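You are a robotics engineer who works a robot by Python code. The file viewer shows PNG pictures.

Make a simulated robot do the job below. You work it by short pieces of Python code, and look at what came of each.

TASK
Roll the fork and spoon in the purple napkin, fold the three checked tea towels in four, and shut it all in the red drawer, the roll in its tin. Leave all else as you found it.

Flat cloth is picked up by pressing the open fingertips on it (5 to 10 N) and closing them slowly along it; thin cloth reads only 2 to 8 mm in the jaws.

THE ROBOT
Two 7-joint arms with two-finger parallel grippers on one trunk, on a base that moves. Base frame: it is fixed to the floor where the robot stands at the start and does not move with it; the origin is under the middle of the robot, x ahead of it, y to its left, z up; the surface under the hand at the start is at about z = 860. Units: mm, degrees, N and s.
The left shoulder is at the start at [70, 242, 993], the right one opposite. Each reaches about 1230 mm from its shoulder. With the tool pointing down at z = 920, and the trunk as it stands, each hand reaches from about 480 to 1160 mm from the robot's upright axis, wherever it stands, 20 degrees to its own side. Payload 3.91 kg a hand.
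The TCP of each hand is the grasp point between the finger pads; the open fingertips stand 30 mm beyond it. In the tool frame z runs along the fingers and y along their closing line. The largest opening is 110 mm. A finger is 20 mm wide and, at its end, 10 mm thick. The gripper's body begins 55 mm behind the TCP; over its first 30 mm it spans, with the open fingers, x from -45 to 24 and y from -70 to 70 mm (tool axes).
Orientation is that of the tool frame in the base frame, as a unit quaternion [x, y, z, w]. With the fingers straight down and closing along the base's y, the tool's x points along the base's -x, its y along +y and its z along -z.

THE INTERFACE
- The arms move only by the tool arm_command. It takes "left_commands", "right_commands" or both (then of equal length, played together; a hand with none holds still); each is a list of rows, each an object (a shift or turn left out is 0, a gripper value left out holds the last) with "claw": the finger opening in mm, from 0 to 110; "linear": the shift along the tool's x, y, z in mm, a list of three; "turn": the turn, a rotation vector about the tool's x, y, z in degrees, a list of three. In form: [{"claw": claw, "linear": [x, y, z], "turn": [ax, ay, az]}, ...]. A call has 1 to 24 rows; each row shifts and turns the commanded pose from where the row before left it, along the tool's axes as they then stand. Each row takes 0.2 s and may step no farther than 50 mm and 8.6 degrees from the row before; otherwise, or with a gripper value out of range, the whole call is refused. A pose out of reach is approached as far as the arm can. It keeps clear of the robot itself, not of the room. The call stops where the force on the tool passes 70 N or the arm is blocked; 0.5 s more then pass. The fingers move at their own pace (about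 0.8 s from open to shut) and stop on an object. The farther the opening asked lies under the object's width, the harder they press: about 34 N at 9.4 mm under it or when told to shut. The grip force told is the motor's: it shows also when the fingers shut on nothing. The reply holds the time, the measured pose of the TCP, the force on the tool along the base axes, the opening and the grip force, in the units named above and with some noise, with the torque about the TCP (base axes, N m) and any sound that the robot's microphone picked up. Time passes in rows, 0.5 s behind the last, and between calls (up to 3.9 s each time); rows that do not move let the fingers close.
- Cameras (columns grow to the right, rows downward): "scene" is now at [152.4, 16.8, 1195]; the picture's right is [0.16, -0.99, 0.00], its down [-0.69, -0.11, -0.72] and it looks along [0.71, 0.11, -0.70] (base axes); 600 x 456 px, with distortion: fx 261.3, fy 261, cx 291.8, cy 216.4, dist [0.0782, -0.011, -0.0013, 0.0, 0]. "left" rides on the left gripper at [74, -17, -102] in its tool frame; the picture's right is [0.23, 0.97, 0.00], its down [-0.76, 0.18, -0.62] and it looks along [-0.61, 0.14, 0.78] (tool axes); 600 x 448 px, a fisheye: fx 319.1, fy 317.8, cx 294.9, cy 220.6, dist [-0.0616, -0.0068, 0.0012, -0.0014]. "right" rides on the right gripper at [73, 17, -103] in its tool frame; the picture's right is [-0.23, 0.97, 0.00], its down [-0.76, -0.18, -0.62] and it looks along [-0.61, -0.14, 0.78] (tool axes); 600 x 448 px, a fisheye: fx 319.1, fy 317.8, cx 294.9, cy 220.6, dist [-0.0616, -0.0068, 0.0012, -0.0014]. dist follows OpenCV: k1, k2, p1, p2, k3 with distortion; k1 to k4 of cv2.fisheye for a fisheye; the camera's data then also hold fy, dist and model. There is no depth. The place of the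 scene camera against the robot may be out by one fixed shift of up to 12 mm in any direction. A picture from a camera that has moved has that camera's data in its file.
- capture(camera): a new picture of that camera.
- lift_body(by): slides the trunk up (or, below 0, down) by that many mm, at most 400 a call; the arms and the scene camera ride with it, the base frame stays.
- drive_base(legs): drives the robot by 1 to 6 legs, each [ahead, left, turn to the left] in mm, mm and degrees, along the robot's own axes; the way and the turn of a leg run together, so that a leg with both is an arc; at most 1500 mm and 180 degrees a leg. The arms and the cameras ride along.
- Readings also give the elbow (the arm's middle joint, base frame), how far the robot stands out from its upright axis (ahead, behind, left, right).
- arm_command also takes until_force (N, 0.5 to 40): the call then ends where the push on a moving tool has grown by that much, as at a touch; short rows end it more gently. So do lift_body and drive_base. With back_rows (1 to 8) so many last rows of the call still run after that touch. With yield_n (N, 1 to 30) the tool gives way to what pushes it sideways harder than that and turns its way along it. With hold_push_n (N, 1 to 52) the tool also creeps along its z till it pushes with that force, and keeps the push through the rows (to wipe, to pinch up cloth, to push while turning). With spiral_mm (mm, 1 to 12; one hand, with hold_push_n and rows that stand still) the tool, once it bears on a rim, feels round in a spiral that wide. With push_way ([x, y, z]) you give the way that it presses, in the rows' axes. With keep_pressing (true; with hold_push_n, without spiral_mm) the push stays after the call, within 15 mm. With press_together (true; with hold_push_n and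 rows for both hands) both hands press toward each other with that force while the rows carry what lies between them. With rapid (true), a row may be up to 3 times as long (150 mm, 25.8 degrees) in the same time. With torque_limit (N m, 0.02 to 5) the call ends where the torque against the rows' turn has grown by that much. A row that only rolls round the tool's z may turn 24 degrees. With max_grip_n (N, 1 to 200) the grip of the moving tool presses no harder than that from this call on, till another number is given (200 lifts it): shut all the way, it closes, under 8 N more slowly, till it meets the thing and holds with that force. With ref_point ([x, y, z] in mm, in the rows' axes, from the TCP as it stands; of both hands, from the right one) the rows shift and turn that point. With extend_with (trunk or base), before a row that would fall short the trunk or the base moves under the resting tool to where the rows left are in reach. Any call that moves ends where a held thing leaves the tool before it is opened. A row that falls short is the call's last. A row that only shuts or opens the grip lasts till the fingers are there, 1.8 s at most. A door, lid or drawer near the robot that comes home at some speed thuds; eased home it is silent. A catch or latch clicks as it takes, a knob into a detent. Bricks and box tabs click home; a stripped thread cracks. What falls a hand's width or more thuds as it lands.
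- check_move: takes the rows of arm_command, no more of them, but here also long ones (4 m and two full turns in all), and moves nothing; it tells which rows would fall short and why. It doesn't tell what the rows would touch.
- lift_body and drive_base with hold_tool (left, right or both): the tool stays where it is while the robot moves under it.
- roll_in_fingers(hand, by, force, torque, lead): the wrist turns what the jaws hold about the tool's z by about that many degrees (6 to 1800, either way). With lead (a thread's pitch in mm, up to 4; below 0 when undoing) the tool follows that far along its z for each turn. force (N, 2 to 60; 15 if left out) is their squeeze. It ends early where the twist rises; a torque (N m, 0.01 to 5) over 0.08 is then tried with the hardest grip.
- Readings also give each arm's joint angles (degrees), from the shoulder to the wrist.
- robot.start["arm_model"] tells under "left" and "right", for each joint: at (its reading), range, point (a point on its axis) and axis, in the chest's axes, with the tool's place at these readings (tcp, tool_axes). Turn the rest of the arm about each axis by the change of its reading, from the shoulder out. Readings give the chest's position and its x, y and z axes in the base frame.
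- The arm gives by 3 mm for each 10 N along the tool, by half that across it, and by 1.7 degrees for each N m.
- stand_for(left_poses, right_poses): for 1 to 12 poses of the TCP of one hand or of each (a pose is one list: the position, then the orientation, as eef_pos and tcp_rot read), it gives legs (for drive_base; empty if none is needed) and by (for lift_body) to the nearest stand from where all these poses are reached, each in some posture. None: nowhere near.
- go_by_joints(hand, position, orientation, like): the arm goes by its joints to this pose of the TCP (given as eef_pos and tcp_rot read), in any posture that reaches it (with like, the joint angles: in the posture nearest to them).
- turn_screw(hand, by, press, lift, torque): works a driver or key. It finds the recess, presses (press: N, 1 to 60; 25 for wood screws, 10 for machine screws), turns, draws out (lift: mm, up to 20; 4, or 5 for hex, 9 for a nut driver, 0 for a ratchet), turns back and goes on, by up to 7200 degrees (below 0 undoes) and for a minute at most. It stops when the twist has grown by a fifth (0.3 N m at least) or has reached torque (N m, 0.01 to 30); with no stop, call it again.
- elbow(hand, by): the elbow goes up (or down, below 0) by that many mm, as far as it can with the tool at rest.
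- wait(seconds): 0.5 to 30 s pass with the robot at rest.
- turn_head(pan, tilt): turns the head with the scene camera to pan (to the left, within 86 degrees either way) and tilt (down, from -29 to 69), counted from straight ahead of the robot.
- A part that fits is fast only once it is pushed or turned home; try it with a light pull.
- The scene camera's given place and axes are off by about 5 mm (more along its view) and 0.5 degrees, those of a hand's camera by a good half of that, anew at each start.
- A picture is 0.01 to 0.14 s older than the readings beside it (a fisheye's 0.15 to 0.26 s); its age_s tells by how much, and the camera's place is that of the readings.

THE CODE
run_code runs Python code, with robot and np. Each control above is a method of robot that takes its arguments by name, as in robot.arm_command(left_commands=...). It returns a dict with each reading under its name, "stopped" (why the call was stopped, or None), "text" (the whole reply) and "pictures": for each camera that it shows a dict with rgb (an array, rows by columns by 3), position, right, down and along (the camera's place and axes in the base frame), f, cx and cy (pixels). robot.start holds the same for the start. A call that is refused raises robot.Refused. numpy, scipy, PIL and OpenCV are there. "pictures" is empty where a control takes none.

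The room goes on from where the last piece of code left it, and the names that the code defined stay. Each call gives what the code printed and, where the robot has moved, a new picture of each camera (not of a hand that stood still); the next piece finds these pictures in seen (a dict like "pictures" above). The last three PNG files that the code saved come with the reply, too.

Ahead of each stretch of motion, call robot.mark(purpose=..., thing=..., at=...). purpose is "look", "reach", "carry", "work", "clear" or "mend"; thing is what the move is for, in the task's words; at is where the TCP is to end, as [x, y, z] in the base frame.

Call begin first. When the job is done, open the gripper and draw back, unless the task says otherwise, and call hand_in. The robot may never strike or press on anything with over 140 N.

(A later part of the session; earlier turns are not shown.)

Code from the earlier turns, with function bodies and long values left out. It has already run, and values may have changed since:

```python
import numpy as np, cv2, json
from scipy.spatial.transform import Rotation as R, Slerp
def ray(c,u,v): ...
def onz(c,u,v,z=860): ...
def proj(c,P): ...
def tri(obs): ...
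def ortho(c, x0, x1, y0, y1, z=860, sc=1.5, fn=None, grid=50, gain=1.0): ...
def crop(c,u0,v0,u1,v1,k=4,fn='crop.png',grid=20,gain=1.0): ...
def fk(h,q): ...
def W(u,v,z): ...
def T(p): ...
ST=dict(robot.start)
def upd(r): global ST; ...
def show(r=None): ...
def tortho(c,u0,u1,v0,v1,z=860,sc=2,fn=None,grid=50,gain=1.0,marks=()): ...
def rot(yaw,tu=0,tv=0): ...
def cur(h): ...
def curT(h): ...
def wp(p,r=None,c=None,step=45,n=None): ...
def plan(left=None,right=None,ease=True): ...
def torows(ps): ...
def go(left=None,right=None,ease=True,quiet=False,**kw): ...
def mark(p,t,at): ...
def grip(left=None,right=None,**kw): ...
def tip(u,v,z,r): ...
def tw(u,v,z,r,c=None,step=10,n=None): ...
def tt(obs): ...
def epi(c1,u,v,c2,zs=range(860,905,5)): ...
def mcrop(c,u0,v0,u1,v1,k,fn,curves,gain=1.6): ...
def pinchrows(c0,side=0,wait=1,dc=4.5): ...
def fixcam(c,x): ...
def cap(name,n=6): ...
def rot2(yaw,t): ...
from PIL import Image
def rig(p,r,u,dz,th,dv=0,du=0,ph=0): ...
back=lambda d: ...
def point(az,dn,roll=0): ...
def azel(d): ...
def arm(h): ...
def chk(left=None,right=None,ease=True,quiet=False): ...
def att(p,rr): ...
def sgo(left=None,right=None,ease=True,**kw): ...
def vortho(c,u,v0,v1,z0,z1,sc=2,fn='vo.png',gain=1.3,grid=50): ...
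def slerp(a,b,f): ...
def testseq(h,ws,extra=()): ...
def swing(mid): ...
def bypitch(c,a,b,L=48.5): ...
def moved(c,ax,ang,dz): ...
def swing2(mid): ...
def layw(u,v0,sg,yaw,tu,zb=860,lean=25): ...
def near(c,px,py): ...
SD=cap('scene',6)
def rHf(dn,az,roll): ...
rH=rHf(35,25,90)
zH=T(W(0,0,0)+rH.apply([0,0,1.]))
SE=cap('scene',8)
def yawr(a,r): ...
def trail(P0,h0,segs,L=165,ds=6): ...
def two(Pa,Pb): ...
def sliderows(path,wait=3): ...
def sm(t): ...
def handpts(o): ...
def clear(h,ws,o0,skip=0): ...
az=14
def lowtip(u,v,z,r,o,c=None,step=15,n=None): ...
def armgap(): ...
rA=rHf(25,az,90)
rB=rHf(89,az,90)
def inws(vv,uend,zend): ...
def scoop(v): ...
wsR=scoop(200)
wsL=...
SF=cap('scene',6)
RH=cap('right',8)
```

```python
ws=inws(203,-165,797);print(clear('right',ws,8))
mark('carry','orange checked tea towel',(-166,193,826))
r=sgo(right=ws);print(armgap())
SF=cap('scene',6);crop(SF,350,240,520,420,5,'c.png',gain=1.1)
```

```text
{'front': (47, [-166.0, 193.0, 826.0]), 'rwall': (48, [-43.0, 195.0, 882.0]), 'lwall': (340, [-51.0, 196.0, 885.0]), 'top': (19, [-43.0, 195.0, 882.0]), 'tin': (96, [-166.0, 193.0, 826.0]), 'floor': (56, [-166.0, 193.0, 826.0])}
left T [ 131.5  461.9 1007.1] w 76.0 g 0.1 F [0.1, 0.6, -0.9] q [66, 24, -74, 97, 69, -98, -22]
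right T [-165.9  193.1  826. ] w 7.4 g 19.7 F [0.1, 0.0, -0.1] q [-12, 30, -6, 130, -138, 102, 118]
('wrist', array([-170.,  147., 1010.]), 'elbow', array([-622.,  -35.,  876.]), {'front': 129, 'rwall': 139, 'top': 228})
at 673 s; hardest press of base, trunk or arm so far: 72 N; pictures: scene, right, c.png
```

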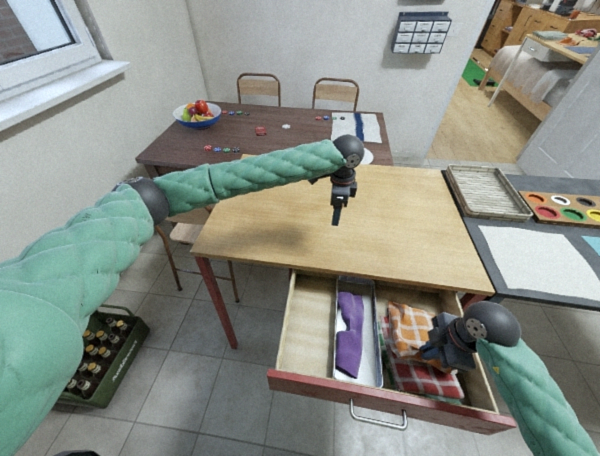

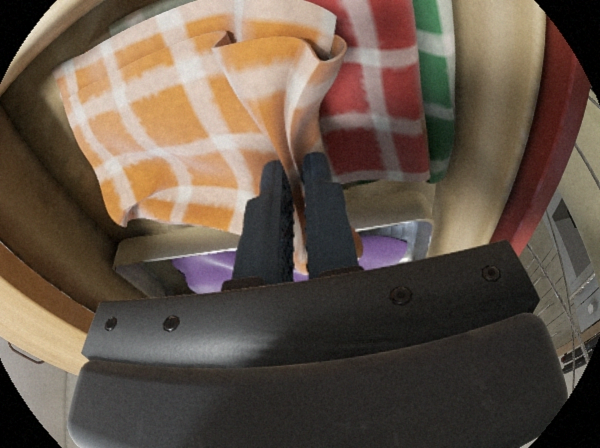

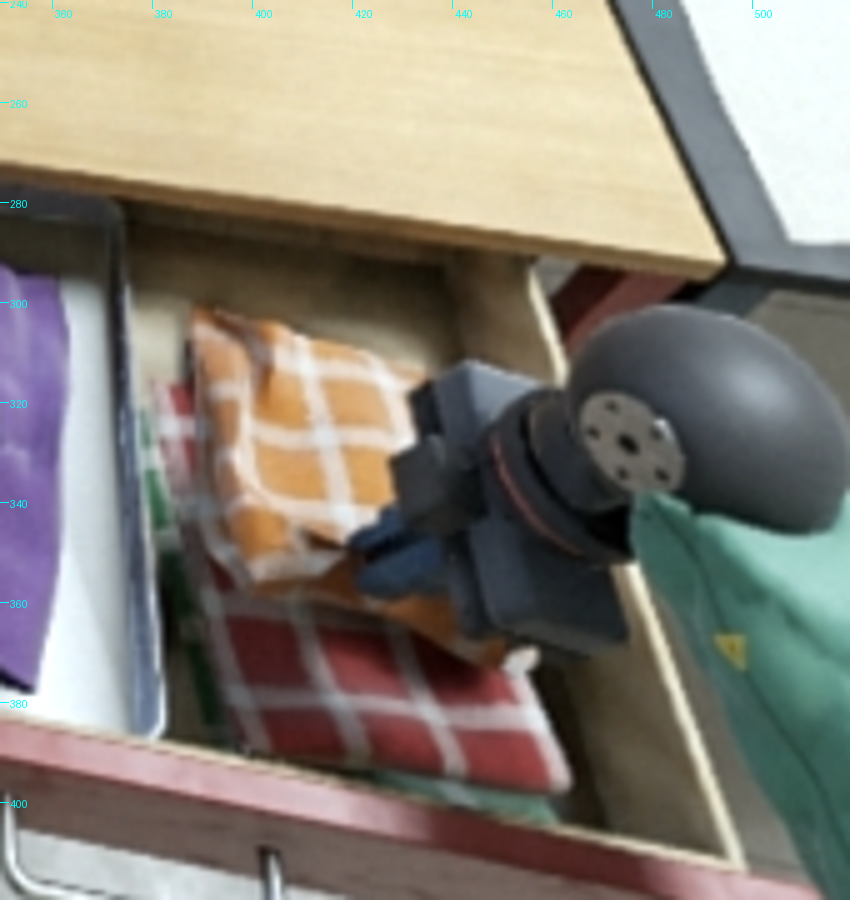

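```python
ws=[tw(-176,200,786,rB,n=3),tw(-194,200,784,rB,c=36,n=3),tw(-204,200,812,rB,c=36,n=2),tw(-215,185,895,rHf(45,az+4,90),c=36,step=30)]
print(clear('right',ws,8),testseq('right',ws))
mark('clear','orange checked tea towel',(-235,176,915))
try: r=sgo(right=ws)
except RuntimeError:
    ws[-1]=tw(-190,185,890,rHf(42,az+4,90),c=36,step=30);r=sgo(right=ws)
print(armgap())
SF=cap('scene',6);crop(SF,350,240,520,420,5,'c.png',gain=1.1)
RH=cap('right',4);tortho(SF,-300,60,60,340,z=762,sc=2.5,fn='o.png')
```

```text
{'front': (22, [-210.0, 190.0, 853.0]), 'rwall': (43, [-195.0, 193.0, 813.0]), 'lwall': (345, [-195.0, 193.0, 813.0]), 'top': (103, [-169.0, 193.0, 822.0]), 'tin': (94, [-195.0, 193.0, 813.0]), 'floor': (43, [-195.0, 193.0, 813.0])} right hand would fall short: row 14, 15 (row 14: joint 4 at its end (1 is at the shoulder); short by 12.0 mm and 6.0 degrees; the last pose is in reac
17 rows; right hand would fall short: row 15, 16, 17 (row 15: joint 4 at its end (1 is at the shoulder); short by 11.0 mm and 6.0 degrees; the last pose is in reach with the trunk moved by 50.0 mm; with extend_with the robot looks for a place from which the rows are in reach)
left T [ 131.8  461.6 1007. ] w 76.0 g 0.0 F [0.2, 0.4, -0.7] q [66, 24, -74, 97, 69, -97, -22]
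right T [-210.8  175.1  908.7] w 35.7 g 0.2 F [-0.2, 0.2, -0.1] q [-38, 34, 5, 144, -151, 50, 107]
('wrist', array([-345.,  117., 1030.]), 'elbow', array([-809.,  -73.,  971.]), {'front': 198, 'rwall': 209, 'top': 386})
at 677 s; hardest press of base, trunk or arm so far: 72 N; pictures: scene, right, c.png, o.png
```

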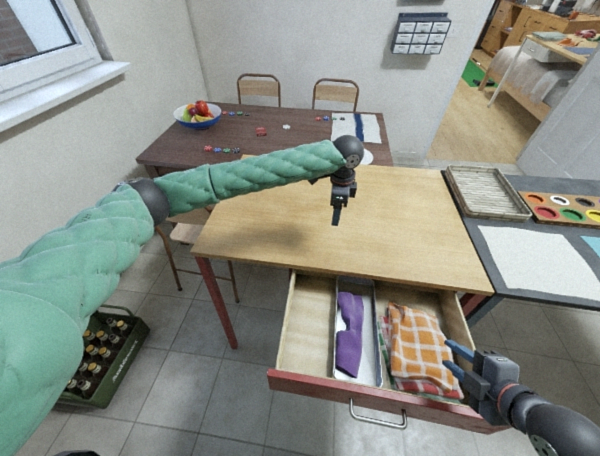

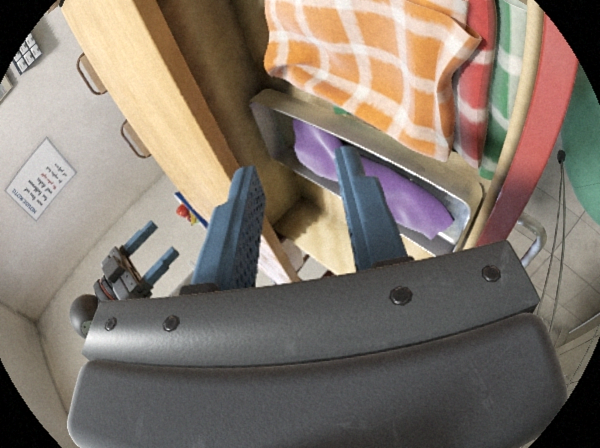

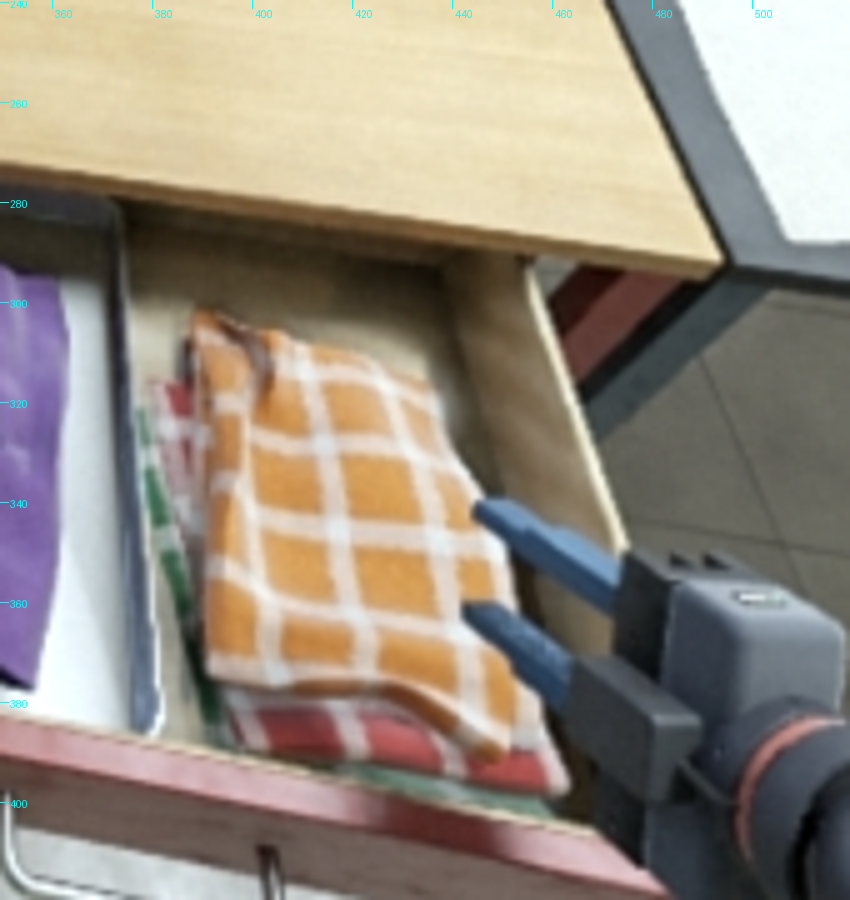

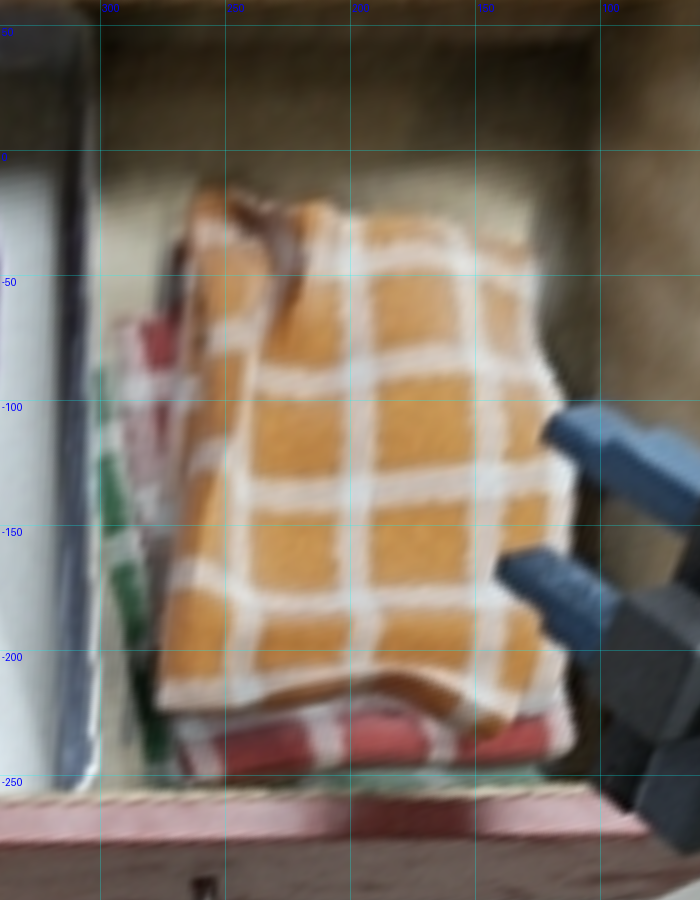

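```python
RH=cap('right',8);SF=cap('scene',8)
crop(RH,240,0,540,260,4,'a.png',gain=1.1)
crop(SF,375,290,475,405,9,'c.png',gain=1.0)
```

```text
at 677 s; hardest press of base, trunk or arm so far: 72 N; pictures: a.png, c.png
```

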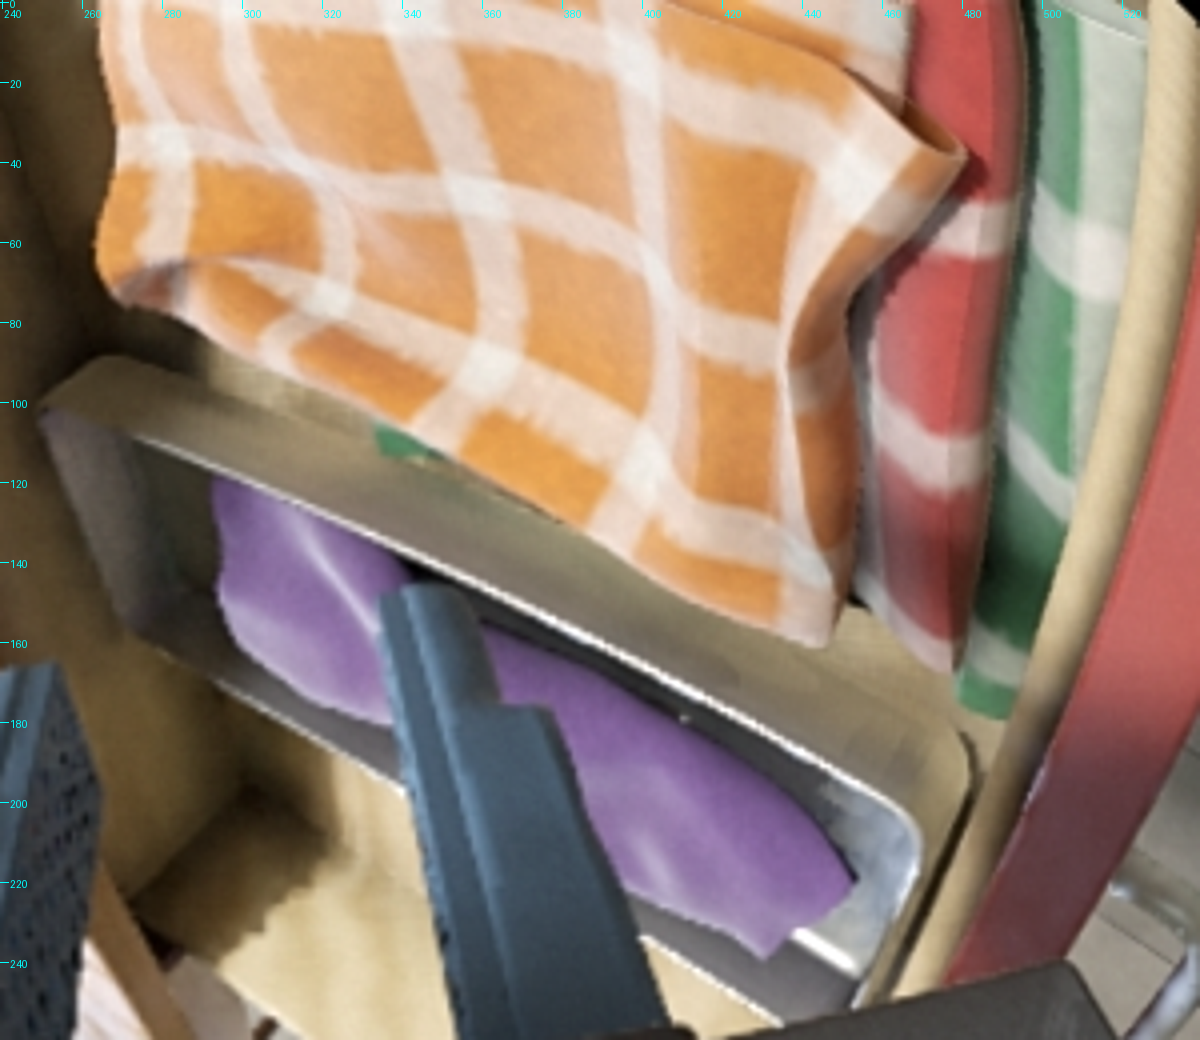

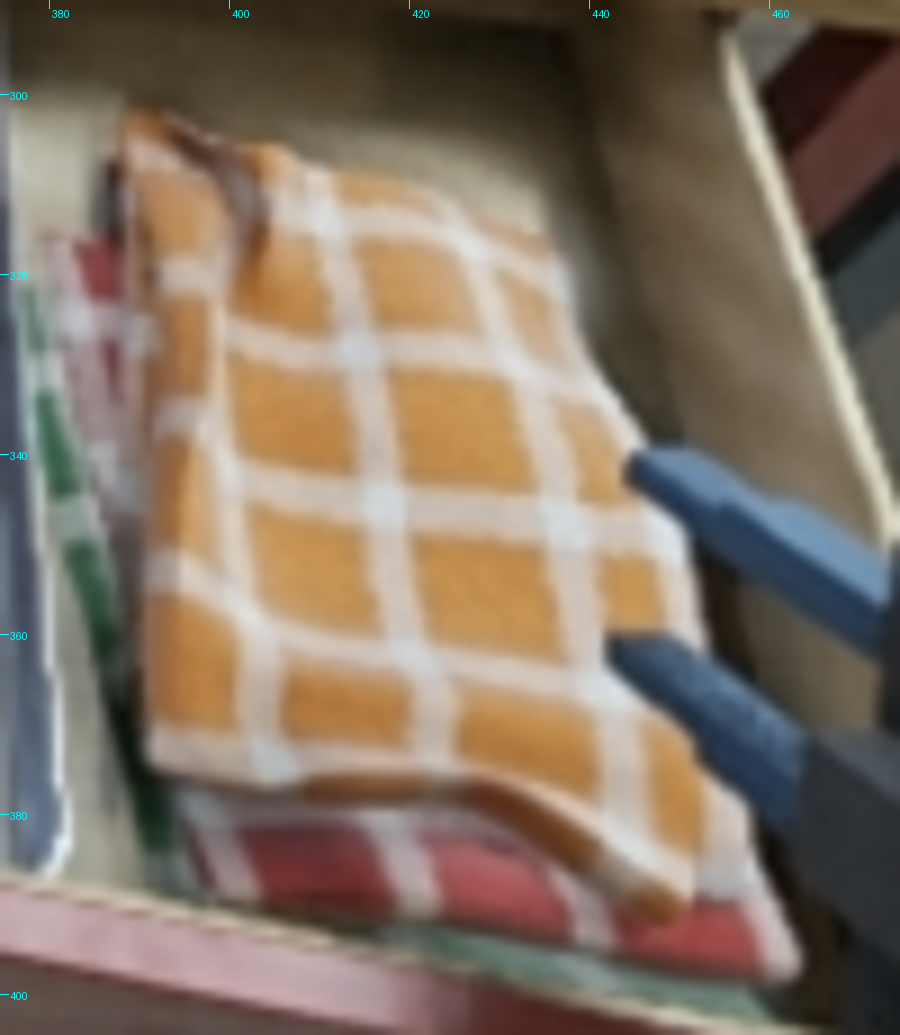

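```python
for nm,a,b in [('spine mid',(435,88),(423,376)),('spine left',(446,160),(391,374.5)),('spine right',(479,38),(450,390)),('x1',(360,50),(417,346)),('x2',(405,72),(421,362.5)),('x3',(400,117),(402,358)),('x4',(360,92),(399,341)),('x5',(320,73),(398.5,320)),('tent',(264,60),(404,306)),('tail left',(268,74),(389,302)),('x6',(282,36),(410,313)),('x7',(396,15),(440.5,365.5))]:
    print(nm,tt([(RH,*a),(SF,*b)]))
```

```text
spine mid (array([-208.9,  198.1,  766.6]), array([3.6, 3.6]))
spine left (array([-219.7,  275.2,  755.1]), array([1.5, 1.5]))
spine right (array([-234.5,  144. ,  774.1]), array([1., 1.]))
x1 (array([-133.3,  194.4,  754. ]), array([1.4, 1.4]))
x2 (array([-179.5,  196.2,  763.9]), array([0.6, 0.6]))
x3 (array([-176.1,  243.3,  763.3]), array([2.1, 2.1]))
x4 (array([-128.1,  241.6,  753.4]), array([2.1, 2.1]))
x5 (array([-70.4, 236.7, 750.7]), array([4.1, 4.1]))
tent (array([-27.4, 218.3, 774.5]), array([2.6, 2.6]))
tail left (array([ -7.3, 253.6, 757.1]), array([7.4, 7.4]))
x6 (array([-37. , 197.1, 752.9]), array([0.8, 0.8]))
x7 (array([-176.9,  148.4,  766. ]), array([1.4, 1.4]))
at 677 s; hardest press of base, trunk or arm so far: 72 N; pictures: none, as the robot has not moved
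```

```python
def barpos(c,px0):
    # brightest ridge across the bar
    out=[]
    for x in px0[0]:
        col=c['rgb'][px0[1]:px0[2],x].astype(float).sum(1);w=np.clip(col-np.percentile(col,70),0,None)**2
        out.append(T(onz(c,x,px0[1]+(w@np.arange(len(w)))/w.sum(),782)).round(1)[:2].tolist())
    return out
crop(SF,335,390,425,440,10,'c.png');crop(SE,335,400,425,450,10,'a.png')
print(barpos(SF,((360,395),412,434)),barpos(SE,((360,400),424,446)))
bar2=np.array([-22.5-329.8+22,329-6+0.4,779.]);g2=bar2+16*zH
back=[tw(-262,205,908,rHf(14,20,90),c=30,step=30),tw(-335,235,885,rHf(12,25,90),c=28,step=30),tw(-368,275,825,rHf(24,25,90),c=26,step=30),tw(*(bar2-22*zH),rH,c=26,step=22),tw(*g2,rH,c=26,step=14)]
print(testseq('right',back+[tw(*(g2+[308,5.6,0]),rH,step=45)]));print(clear('right',back[:-1],36))
```

```text
[[-330.3, 363.2], [-330.0, 286.5]] [[-360.4, 366.3], [-352.0, 281.2]]
right hand would fall short: row 1 (row 1: joint 4 at its end (1 is at the shoulder); short by 31.0 mm and 10.0 degrees; another posture of the arm re
{'front': (30, [-369.0, 301.0, 806.0]), 'rwall': (71, [-230.0, 180.0, 910.0]), 'lwall': (245, [-369.0, 301.0, 806.0]), 'top': (198, [-230.0, 180.0, 910.0]), 'tin': (73, [-369.0, 301.0, 806.0]), 'floor': (64, [-369.0, 301.0, 806.0])}
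at 677 s; hardest press of base, trunk or arm so far: 72 N; pictures: scene, c.png, a.png
```

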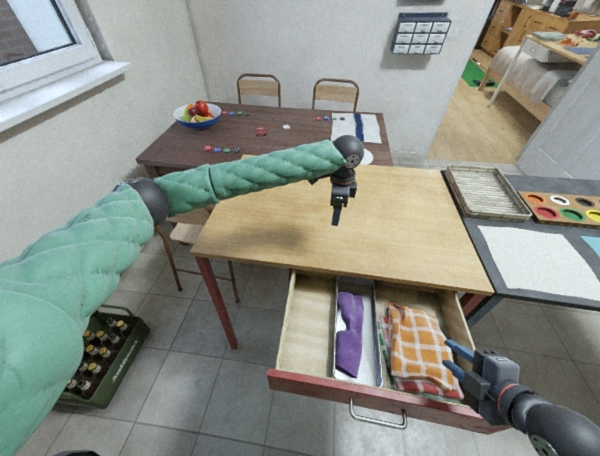

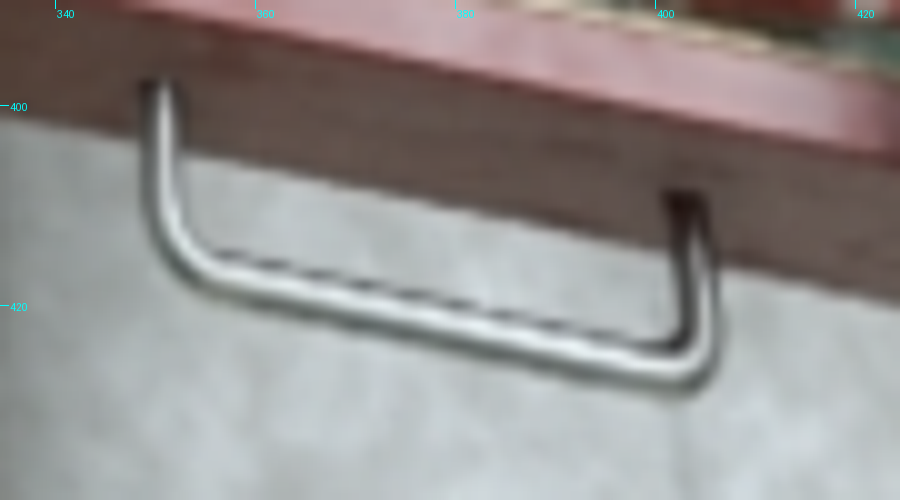

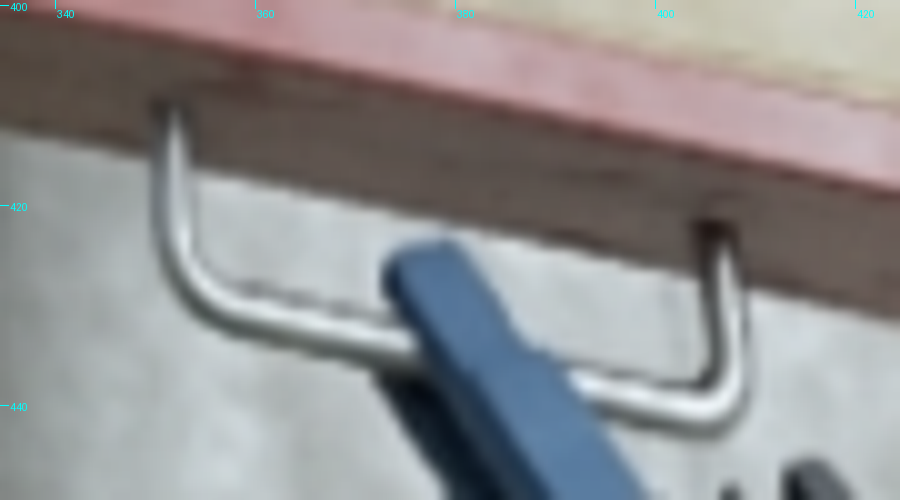

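```python
back=[tw(-198,187,900,rHf(22,21,90),c=32,step=30),tw(-262,205,908,rHf(12,22,90),c=30,step=30),tw(-335,235,885,rHf(12,25,90),c=28,step=30),tw(-368,275,825,rHf(24,25,90),c=26,step=30),tw(*(bar2-22*zH),rH,c=26,step=22),tw(*g2,rH,c=26,step=14)]
print(testseq('right',back+[tw(*(g2+[308,5.6,0]),rH,step=45)]));print(clear('right',back[:-1],36))
mark('reach','red drawer',tuple(g2-30*zH))
r=sgo(right=back);print(armgap())
if not r['stopped'] and np.linalg.norm(ST['right_force'])<6:
    r=grip(right=0)
SF=cap('scene',6);crop(SF,250,240,540,456,4,'c.png',gain=1.0)
```

```text
every row is in reach
{'front': (23, [-246.0, 182.0, 912.0]), 'rwall': (55, [-224.0, 176.0, 910.0]), 'lwall': (245, [-369.0, 301.0, 806.0]), 'top': (183, [-215.0, 175.0, 909.0]), 'tin': (73, [-369.0, 301.0, 806.0]), 'floor': (64, [-369.0, 301.0, 806.0])}
left T [ 131.6  462.6 1007.1] w 76.0 g 0.1 F [0.2, 0.4, -0.9] q [66, 24, -74, 96, 69, -97, -22]
right T [-341.4  317.3  785.4] w 26.8 g 0.1 F [-0.3, 0.4, 0.3] q [-53, 11, -6, 136, -145, 28, 67]
('wrist', array([-483.,  237.,  884.]), 'elbow', array([-965.,  137.,  994.]), {'front': 189, 'rwall': 240, 'top': 485})
left T [ 131.6  462.7 1006.8] w 76.0 g 0.1 F [0.2, 0.3, -0.9] q [66, 24, -74, 96, 69, -97, -22]
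right T [-339.7  318.   787.2] w 9.9 g 34.3 F [2.9, 2.4, 4.0] q [-53, 11, -6, 136, -145, 28, 66]
at 683 s; hardest press of base, trunk or arm so far: 72 N; pictures: scene, right, c.png
```

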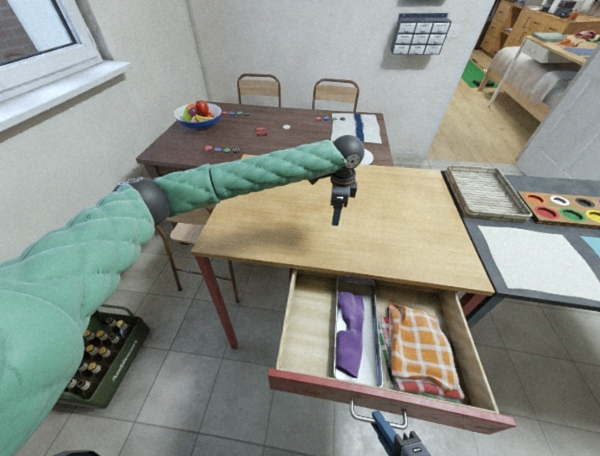

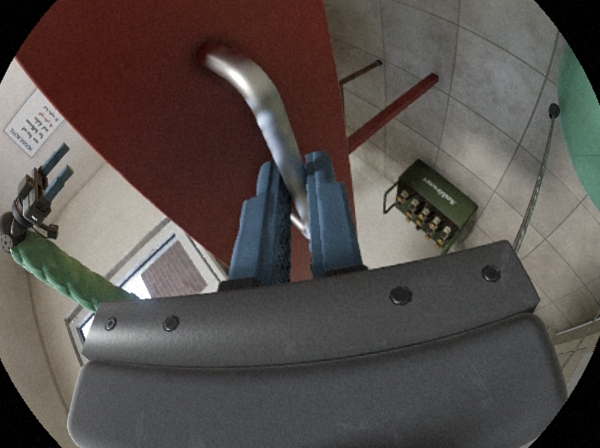

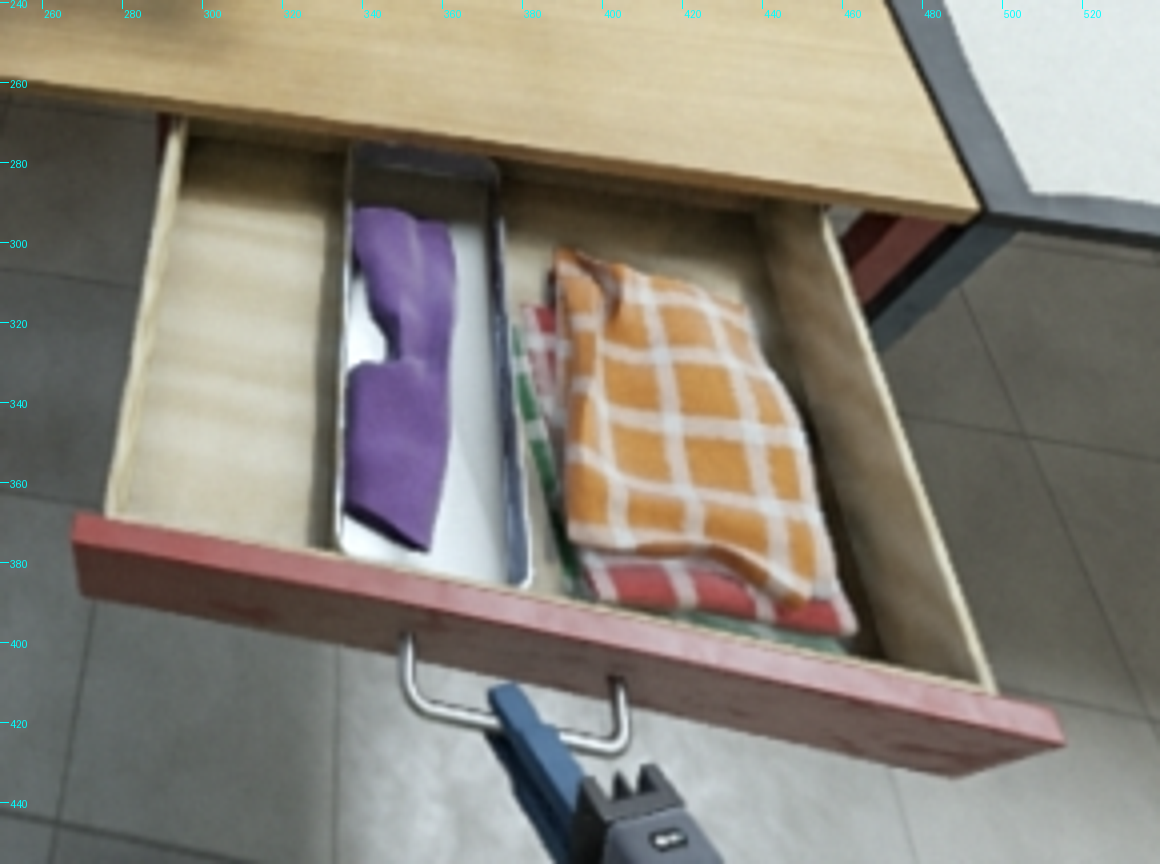

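```python
rc=R.from_quat(ST['right_tcp_rot'])
mark('work','red drawer',(-32,322.6,787.4))
r=sgo(right=[wp((-55,322.3,787.4),rc,step=18)],yield_n=8)
if not r['stopped']:
    r=sgo(right=[wp((-24,322.8,787.4),rc,step=3)],ease=False,until_force=16)
print(r['text'])
```

```text
left T [ 131.3  463.7 1007.4] w 76.0 g 0.0 F [0.2, 0.5, -0.9] q [66, 24, -74, 97, 69, -98, -22]
right T [-58.6 322.6 787.3] w 9.9 g 34.0 F [-6.1, 1.6, 6.3] q [-18, 2, -2, 121, -148, 51, 71]
STOPPED: stopped in row 12 (right hand): the force on the tool changed by as much as was asked; the commanded pose now lies on the row's line, as far along as the tool got
left T [ 132.2  462.9 1006.8] w 76.0 g 0.1 F [-0.1, 0.5, -0.8] q [66, 24, -74, 97, 69, -98, -22]
right T [-32.1 323.1 787.1] w 9.9 g 33.7 F [-5.0, 0.7, 3.7] q [-16, 1, -2, 119, -149, 51, 70]
NOTE ['heard: thud']
time: 690.0
left_eef_pos: [554.0, 231.9, 1006.8]
left_tcp_rot: [0.622, 0.783, -0.002, -0.002]
left_force: [-0.1, 0.5, -0.8]
left_wrist_torque: [-0.06, 0.0, -0.01]
left_width: 76.0
left_gripper_force: 0.1
left_joint angles: [66.5, 24.4, -74.3, 96.8, 69.2, -97.5, -22.1]
left_elbow: [233.0, 616.0, 1150.0]
right_eef_pos: [426.0, 58.2, 787.1]
right_tcp_rot: [0.744, -0.453, 0.132, -0.473]
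right_force: [-5.0, 0.7, 3.7]
right_wrist_torque: [-0.29, -0.04, -0.02]
right_width: 9.9
right_gripper_force: 33.7
right_joint angles: [-15.8, 1.4, -1.8, 118.9, -148.6, 51.1, 70.3]
right_elbow: [-175.0, -186.0, 813.0]
right joints allow a turn about the tool's z of: [10.0, -280.0]
trunk travel left (down, up): [-788.0, 152.0]
robot x, y, heading: [-192.4, 67.4, 13.2]
stands out: [820.0, 270.0, 520.0, 320.0]
chest position: [-184.2, 73.0, 1342.4]
chest axes: [[0.9734, 0.2289, -0.0067], [-0.2289, 0.9735, -0.0003], [0.0064, 0.0019, 1.0]]
head pan, tilt: [9.1, 43.7]
heard: thud
hardest press of base, trunk or arm so far: 72 N
stops so far: 1
stopped in row 12 (right hand): the force on the tool changed by as much as was asked; the commanded pose now lies on the row's line, as far along as the tool got
at 690 s; hardest press of base, trunk or arm so far: 72 N; pictures: scene, right
```

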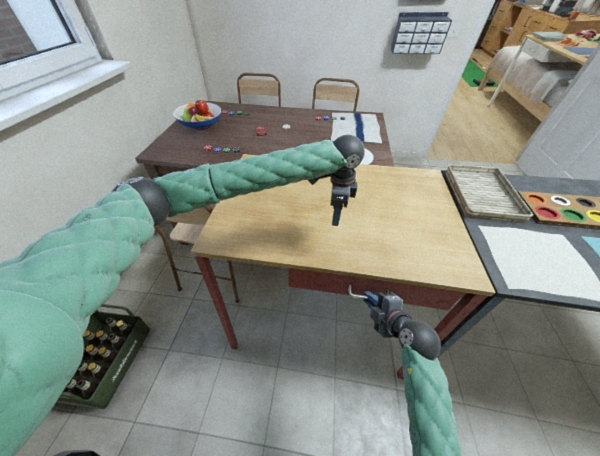

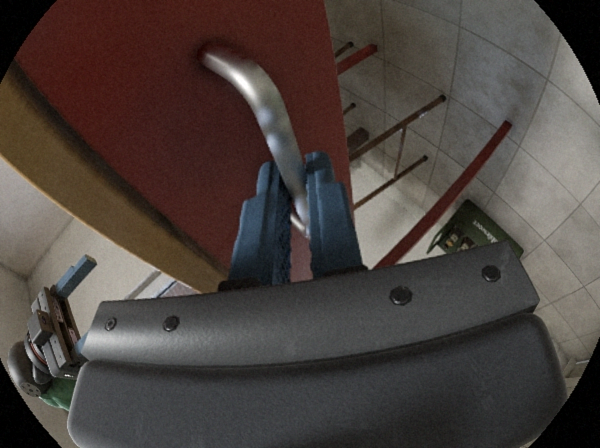

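```python
p=curT('right')
mark('clear','red drawer',tuple(p-130*zH))
r=sgo(right=[wp(tuple(p+[-1,0,-1]),rH,c=26,n=2),wp(tuple(p-35*zH),rH,c=28,step=18),wp(tuple(p-130*zH),rH,c=70,step=35)])
SZ=cap('scene',8);RH=cap('right',6)
Image.fromarray(SZ['rgb']).resize((1200,912),Image.BICUBIC).save('s.png')
a=np.hstack([SD['rgb'][250:330,270:480],SZ['rgb'][250:330,270:480]]);Image.fromarray(np.clip(a*1.3,0,255).astype(np.uint8)).resize((1260,240),Image.BICUBIC).save('c.png')
d=np.abs(cv2.GaussianBlur(SD['rgb'].astype(np.float32),(0,0),1.5)-cv2.GaussianBlur(SZ['rgb'].astype(np.float32),(0,0),1.5)).max(2)
Image.fromarray(np.clip(d*4,0,255).astype(np.uint8)).resize((900,684)).save('d.png')
```

```text
left T [ 131.7  462.6 1007. ] w 76.0 g 0.0 F [0.4, 0.5, -0.8] q [66, 24, -74, 97, 69, -98, -22]
right T [-128.6  267.3  852.3] w 70.1 g 0.0 F [0.3, 0.4, 0.5] q [-26, 5, 4, 133, -144, 56, 73]
at 693 s; hardest press of base, trunk or arm so far: 72 N; pictures: scene, right, s.png, c.png, d.png
```

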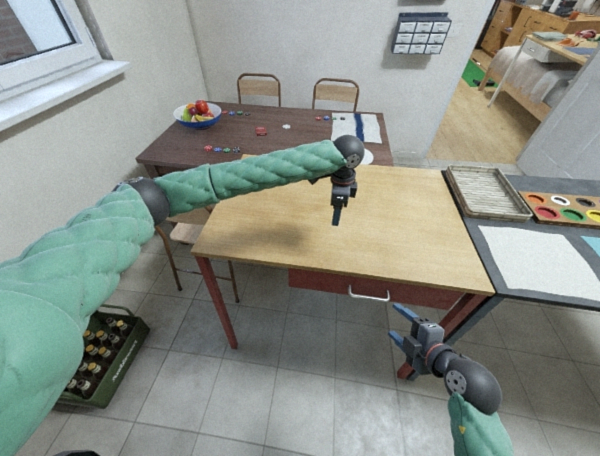

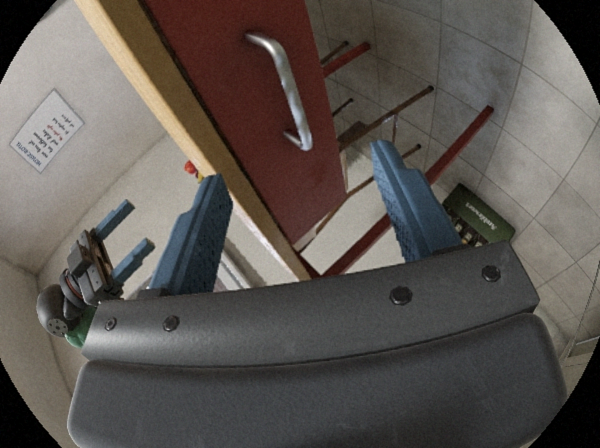

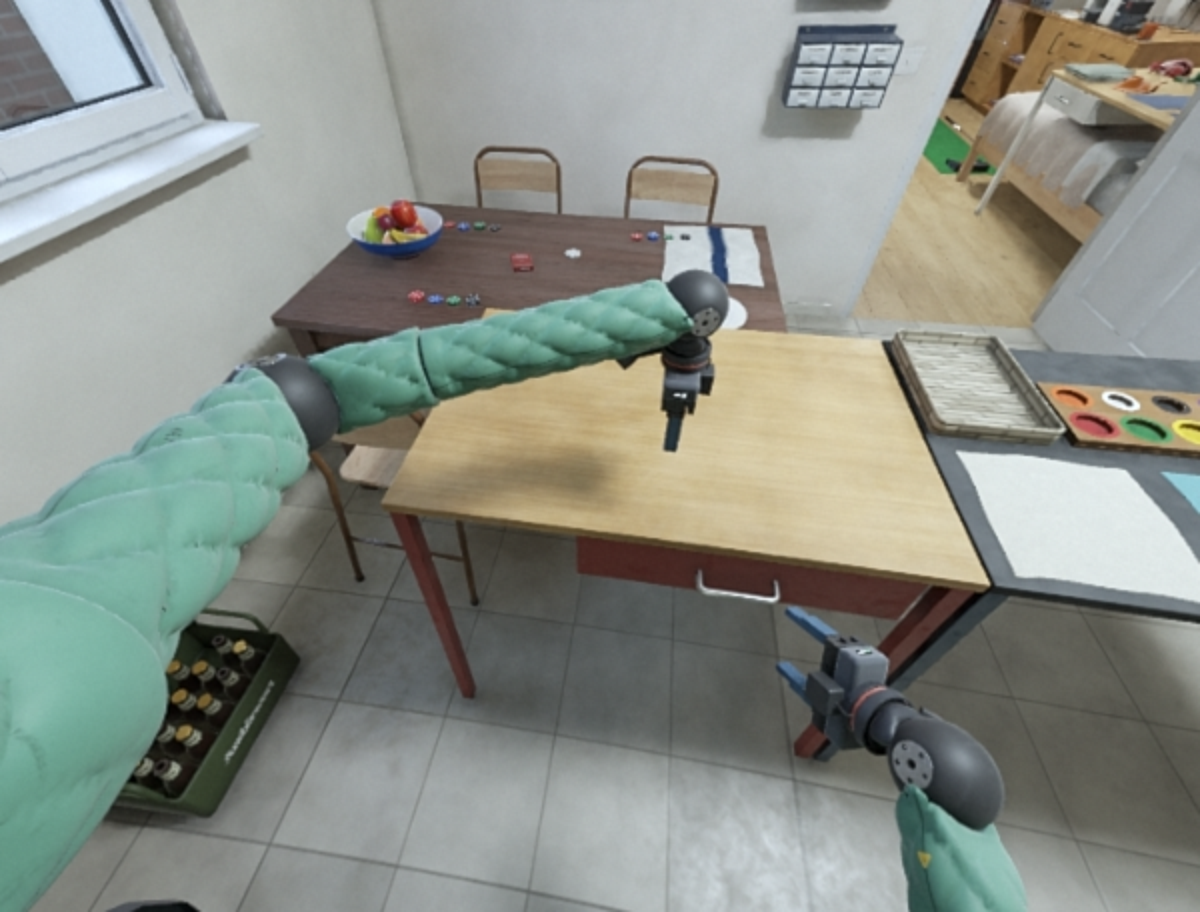

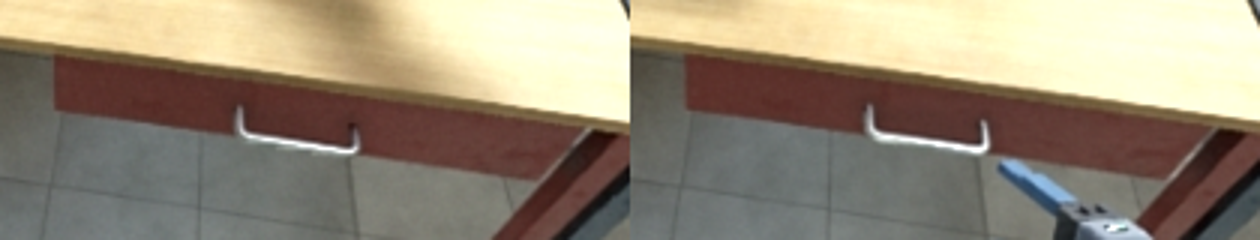

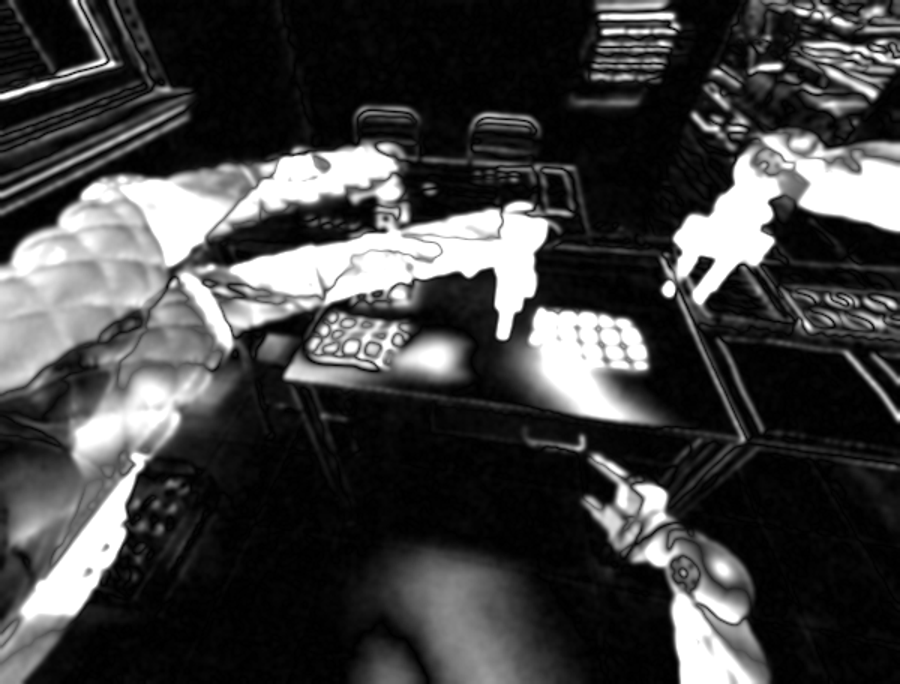

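Request:
hand_in()

```text
Handed in.
```

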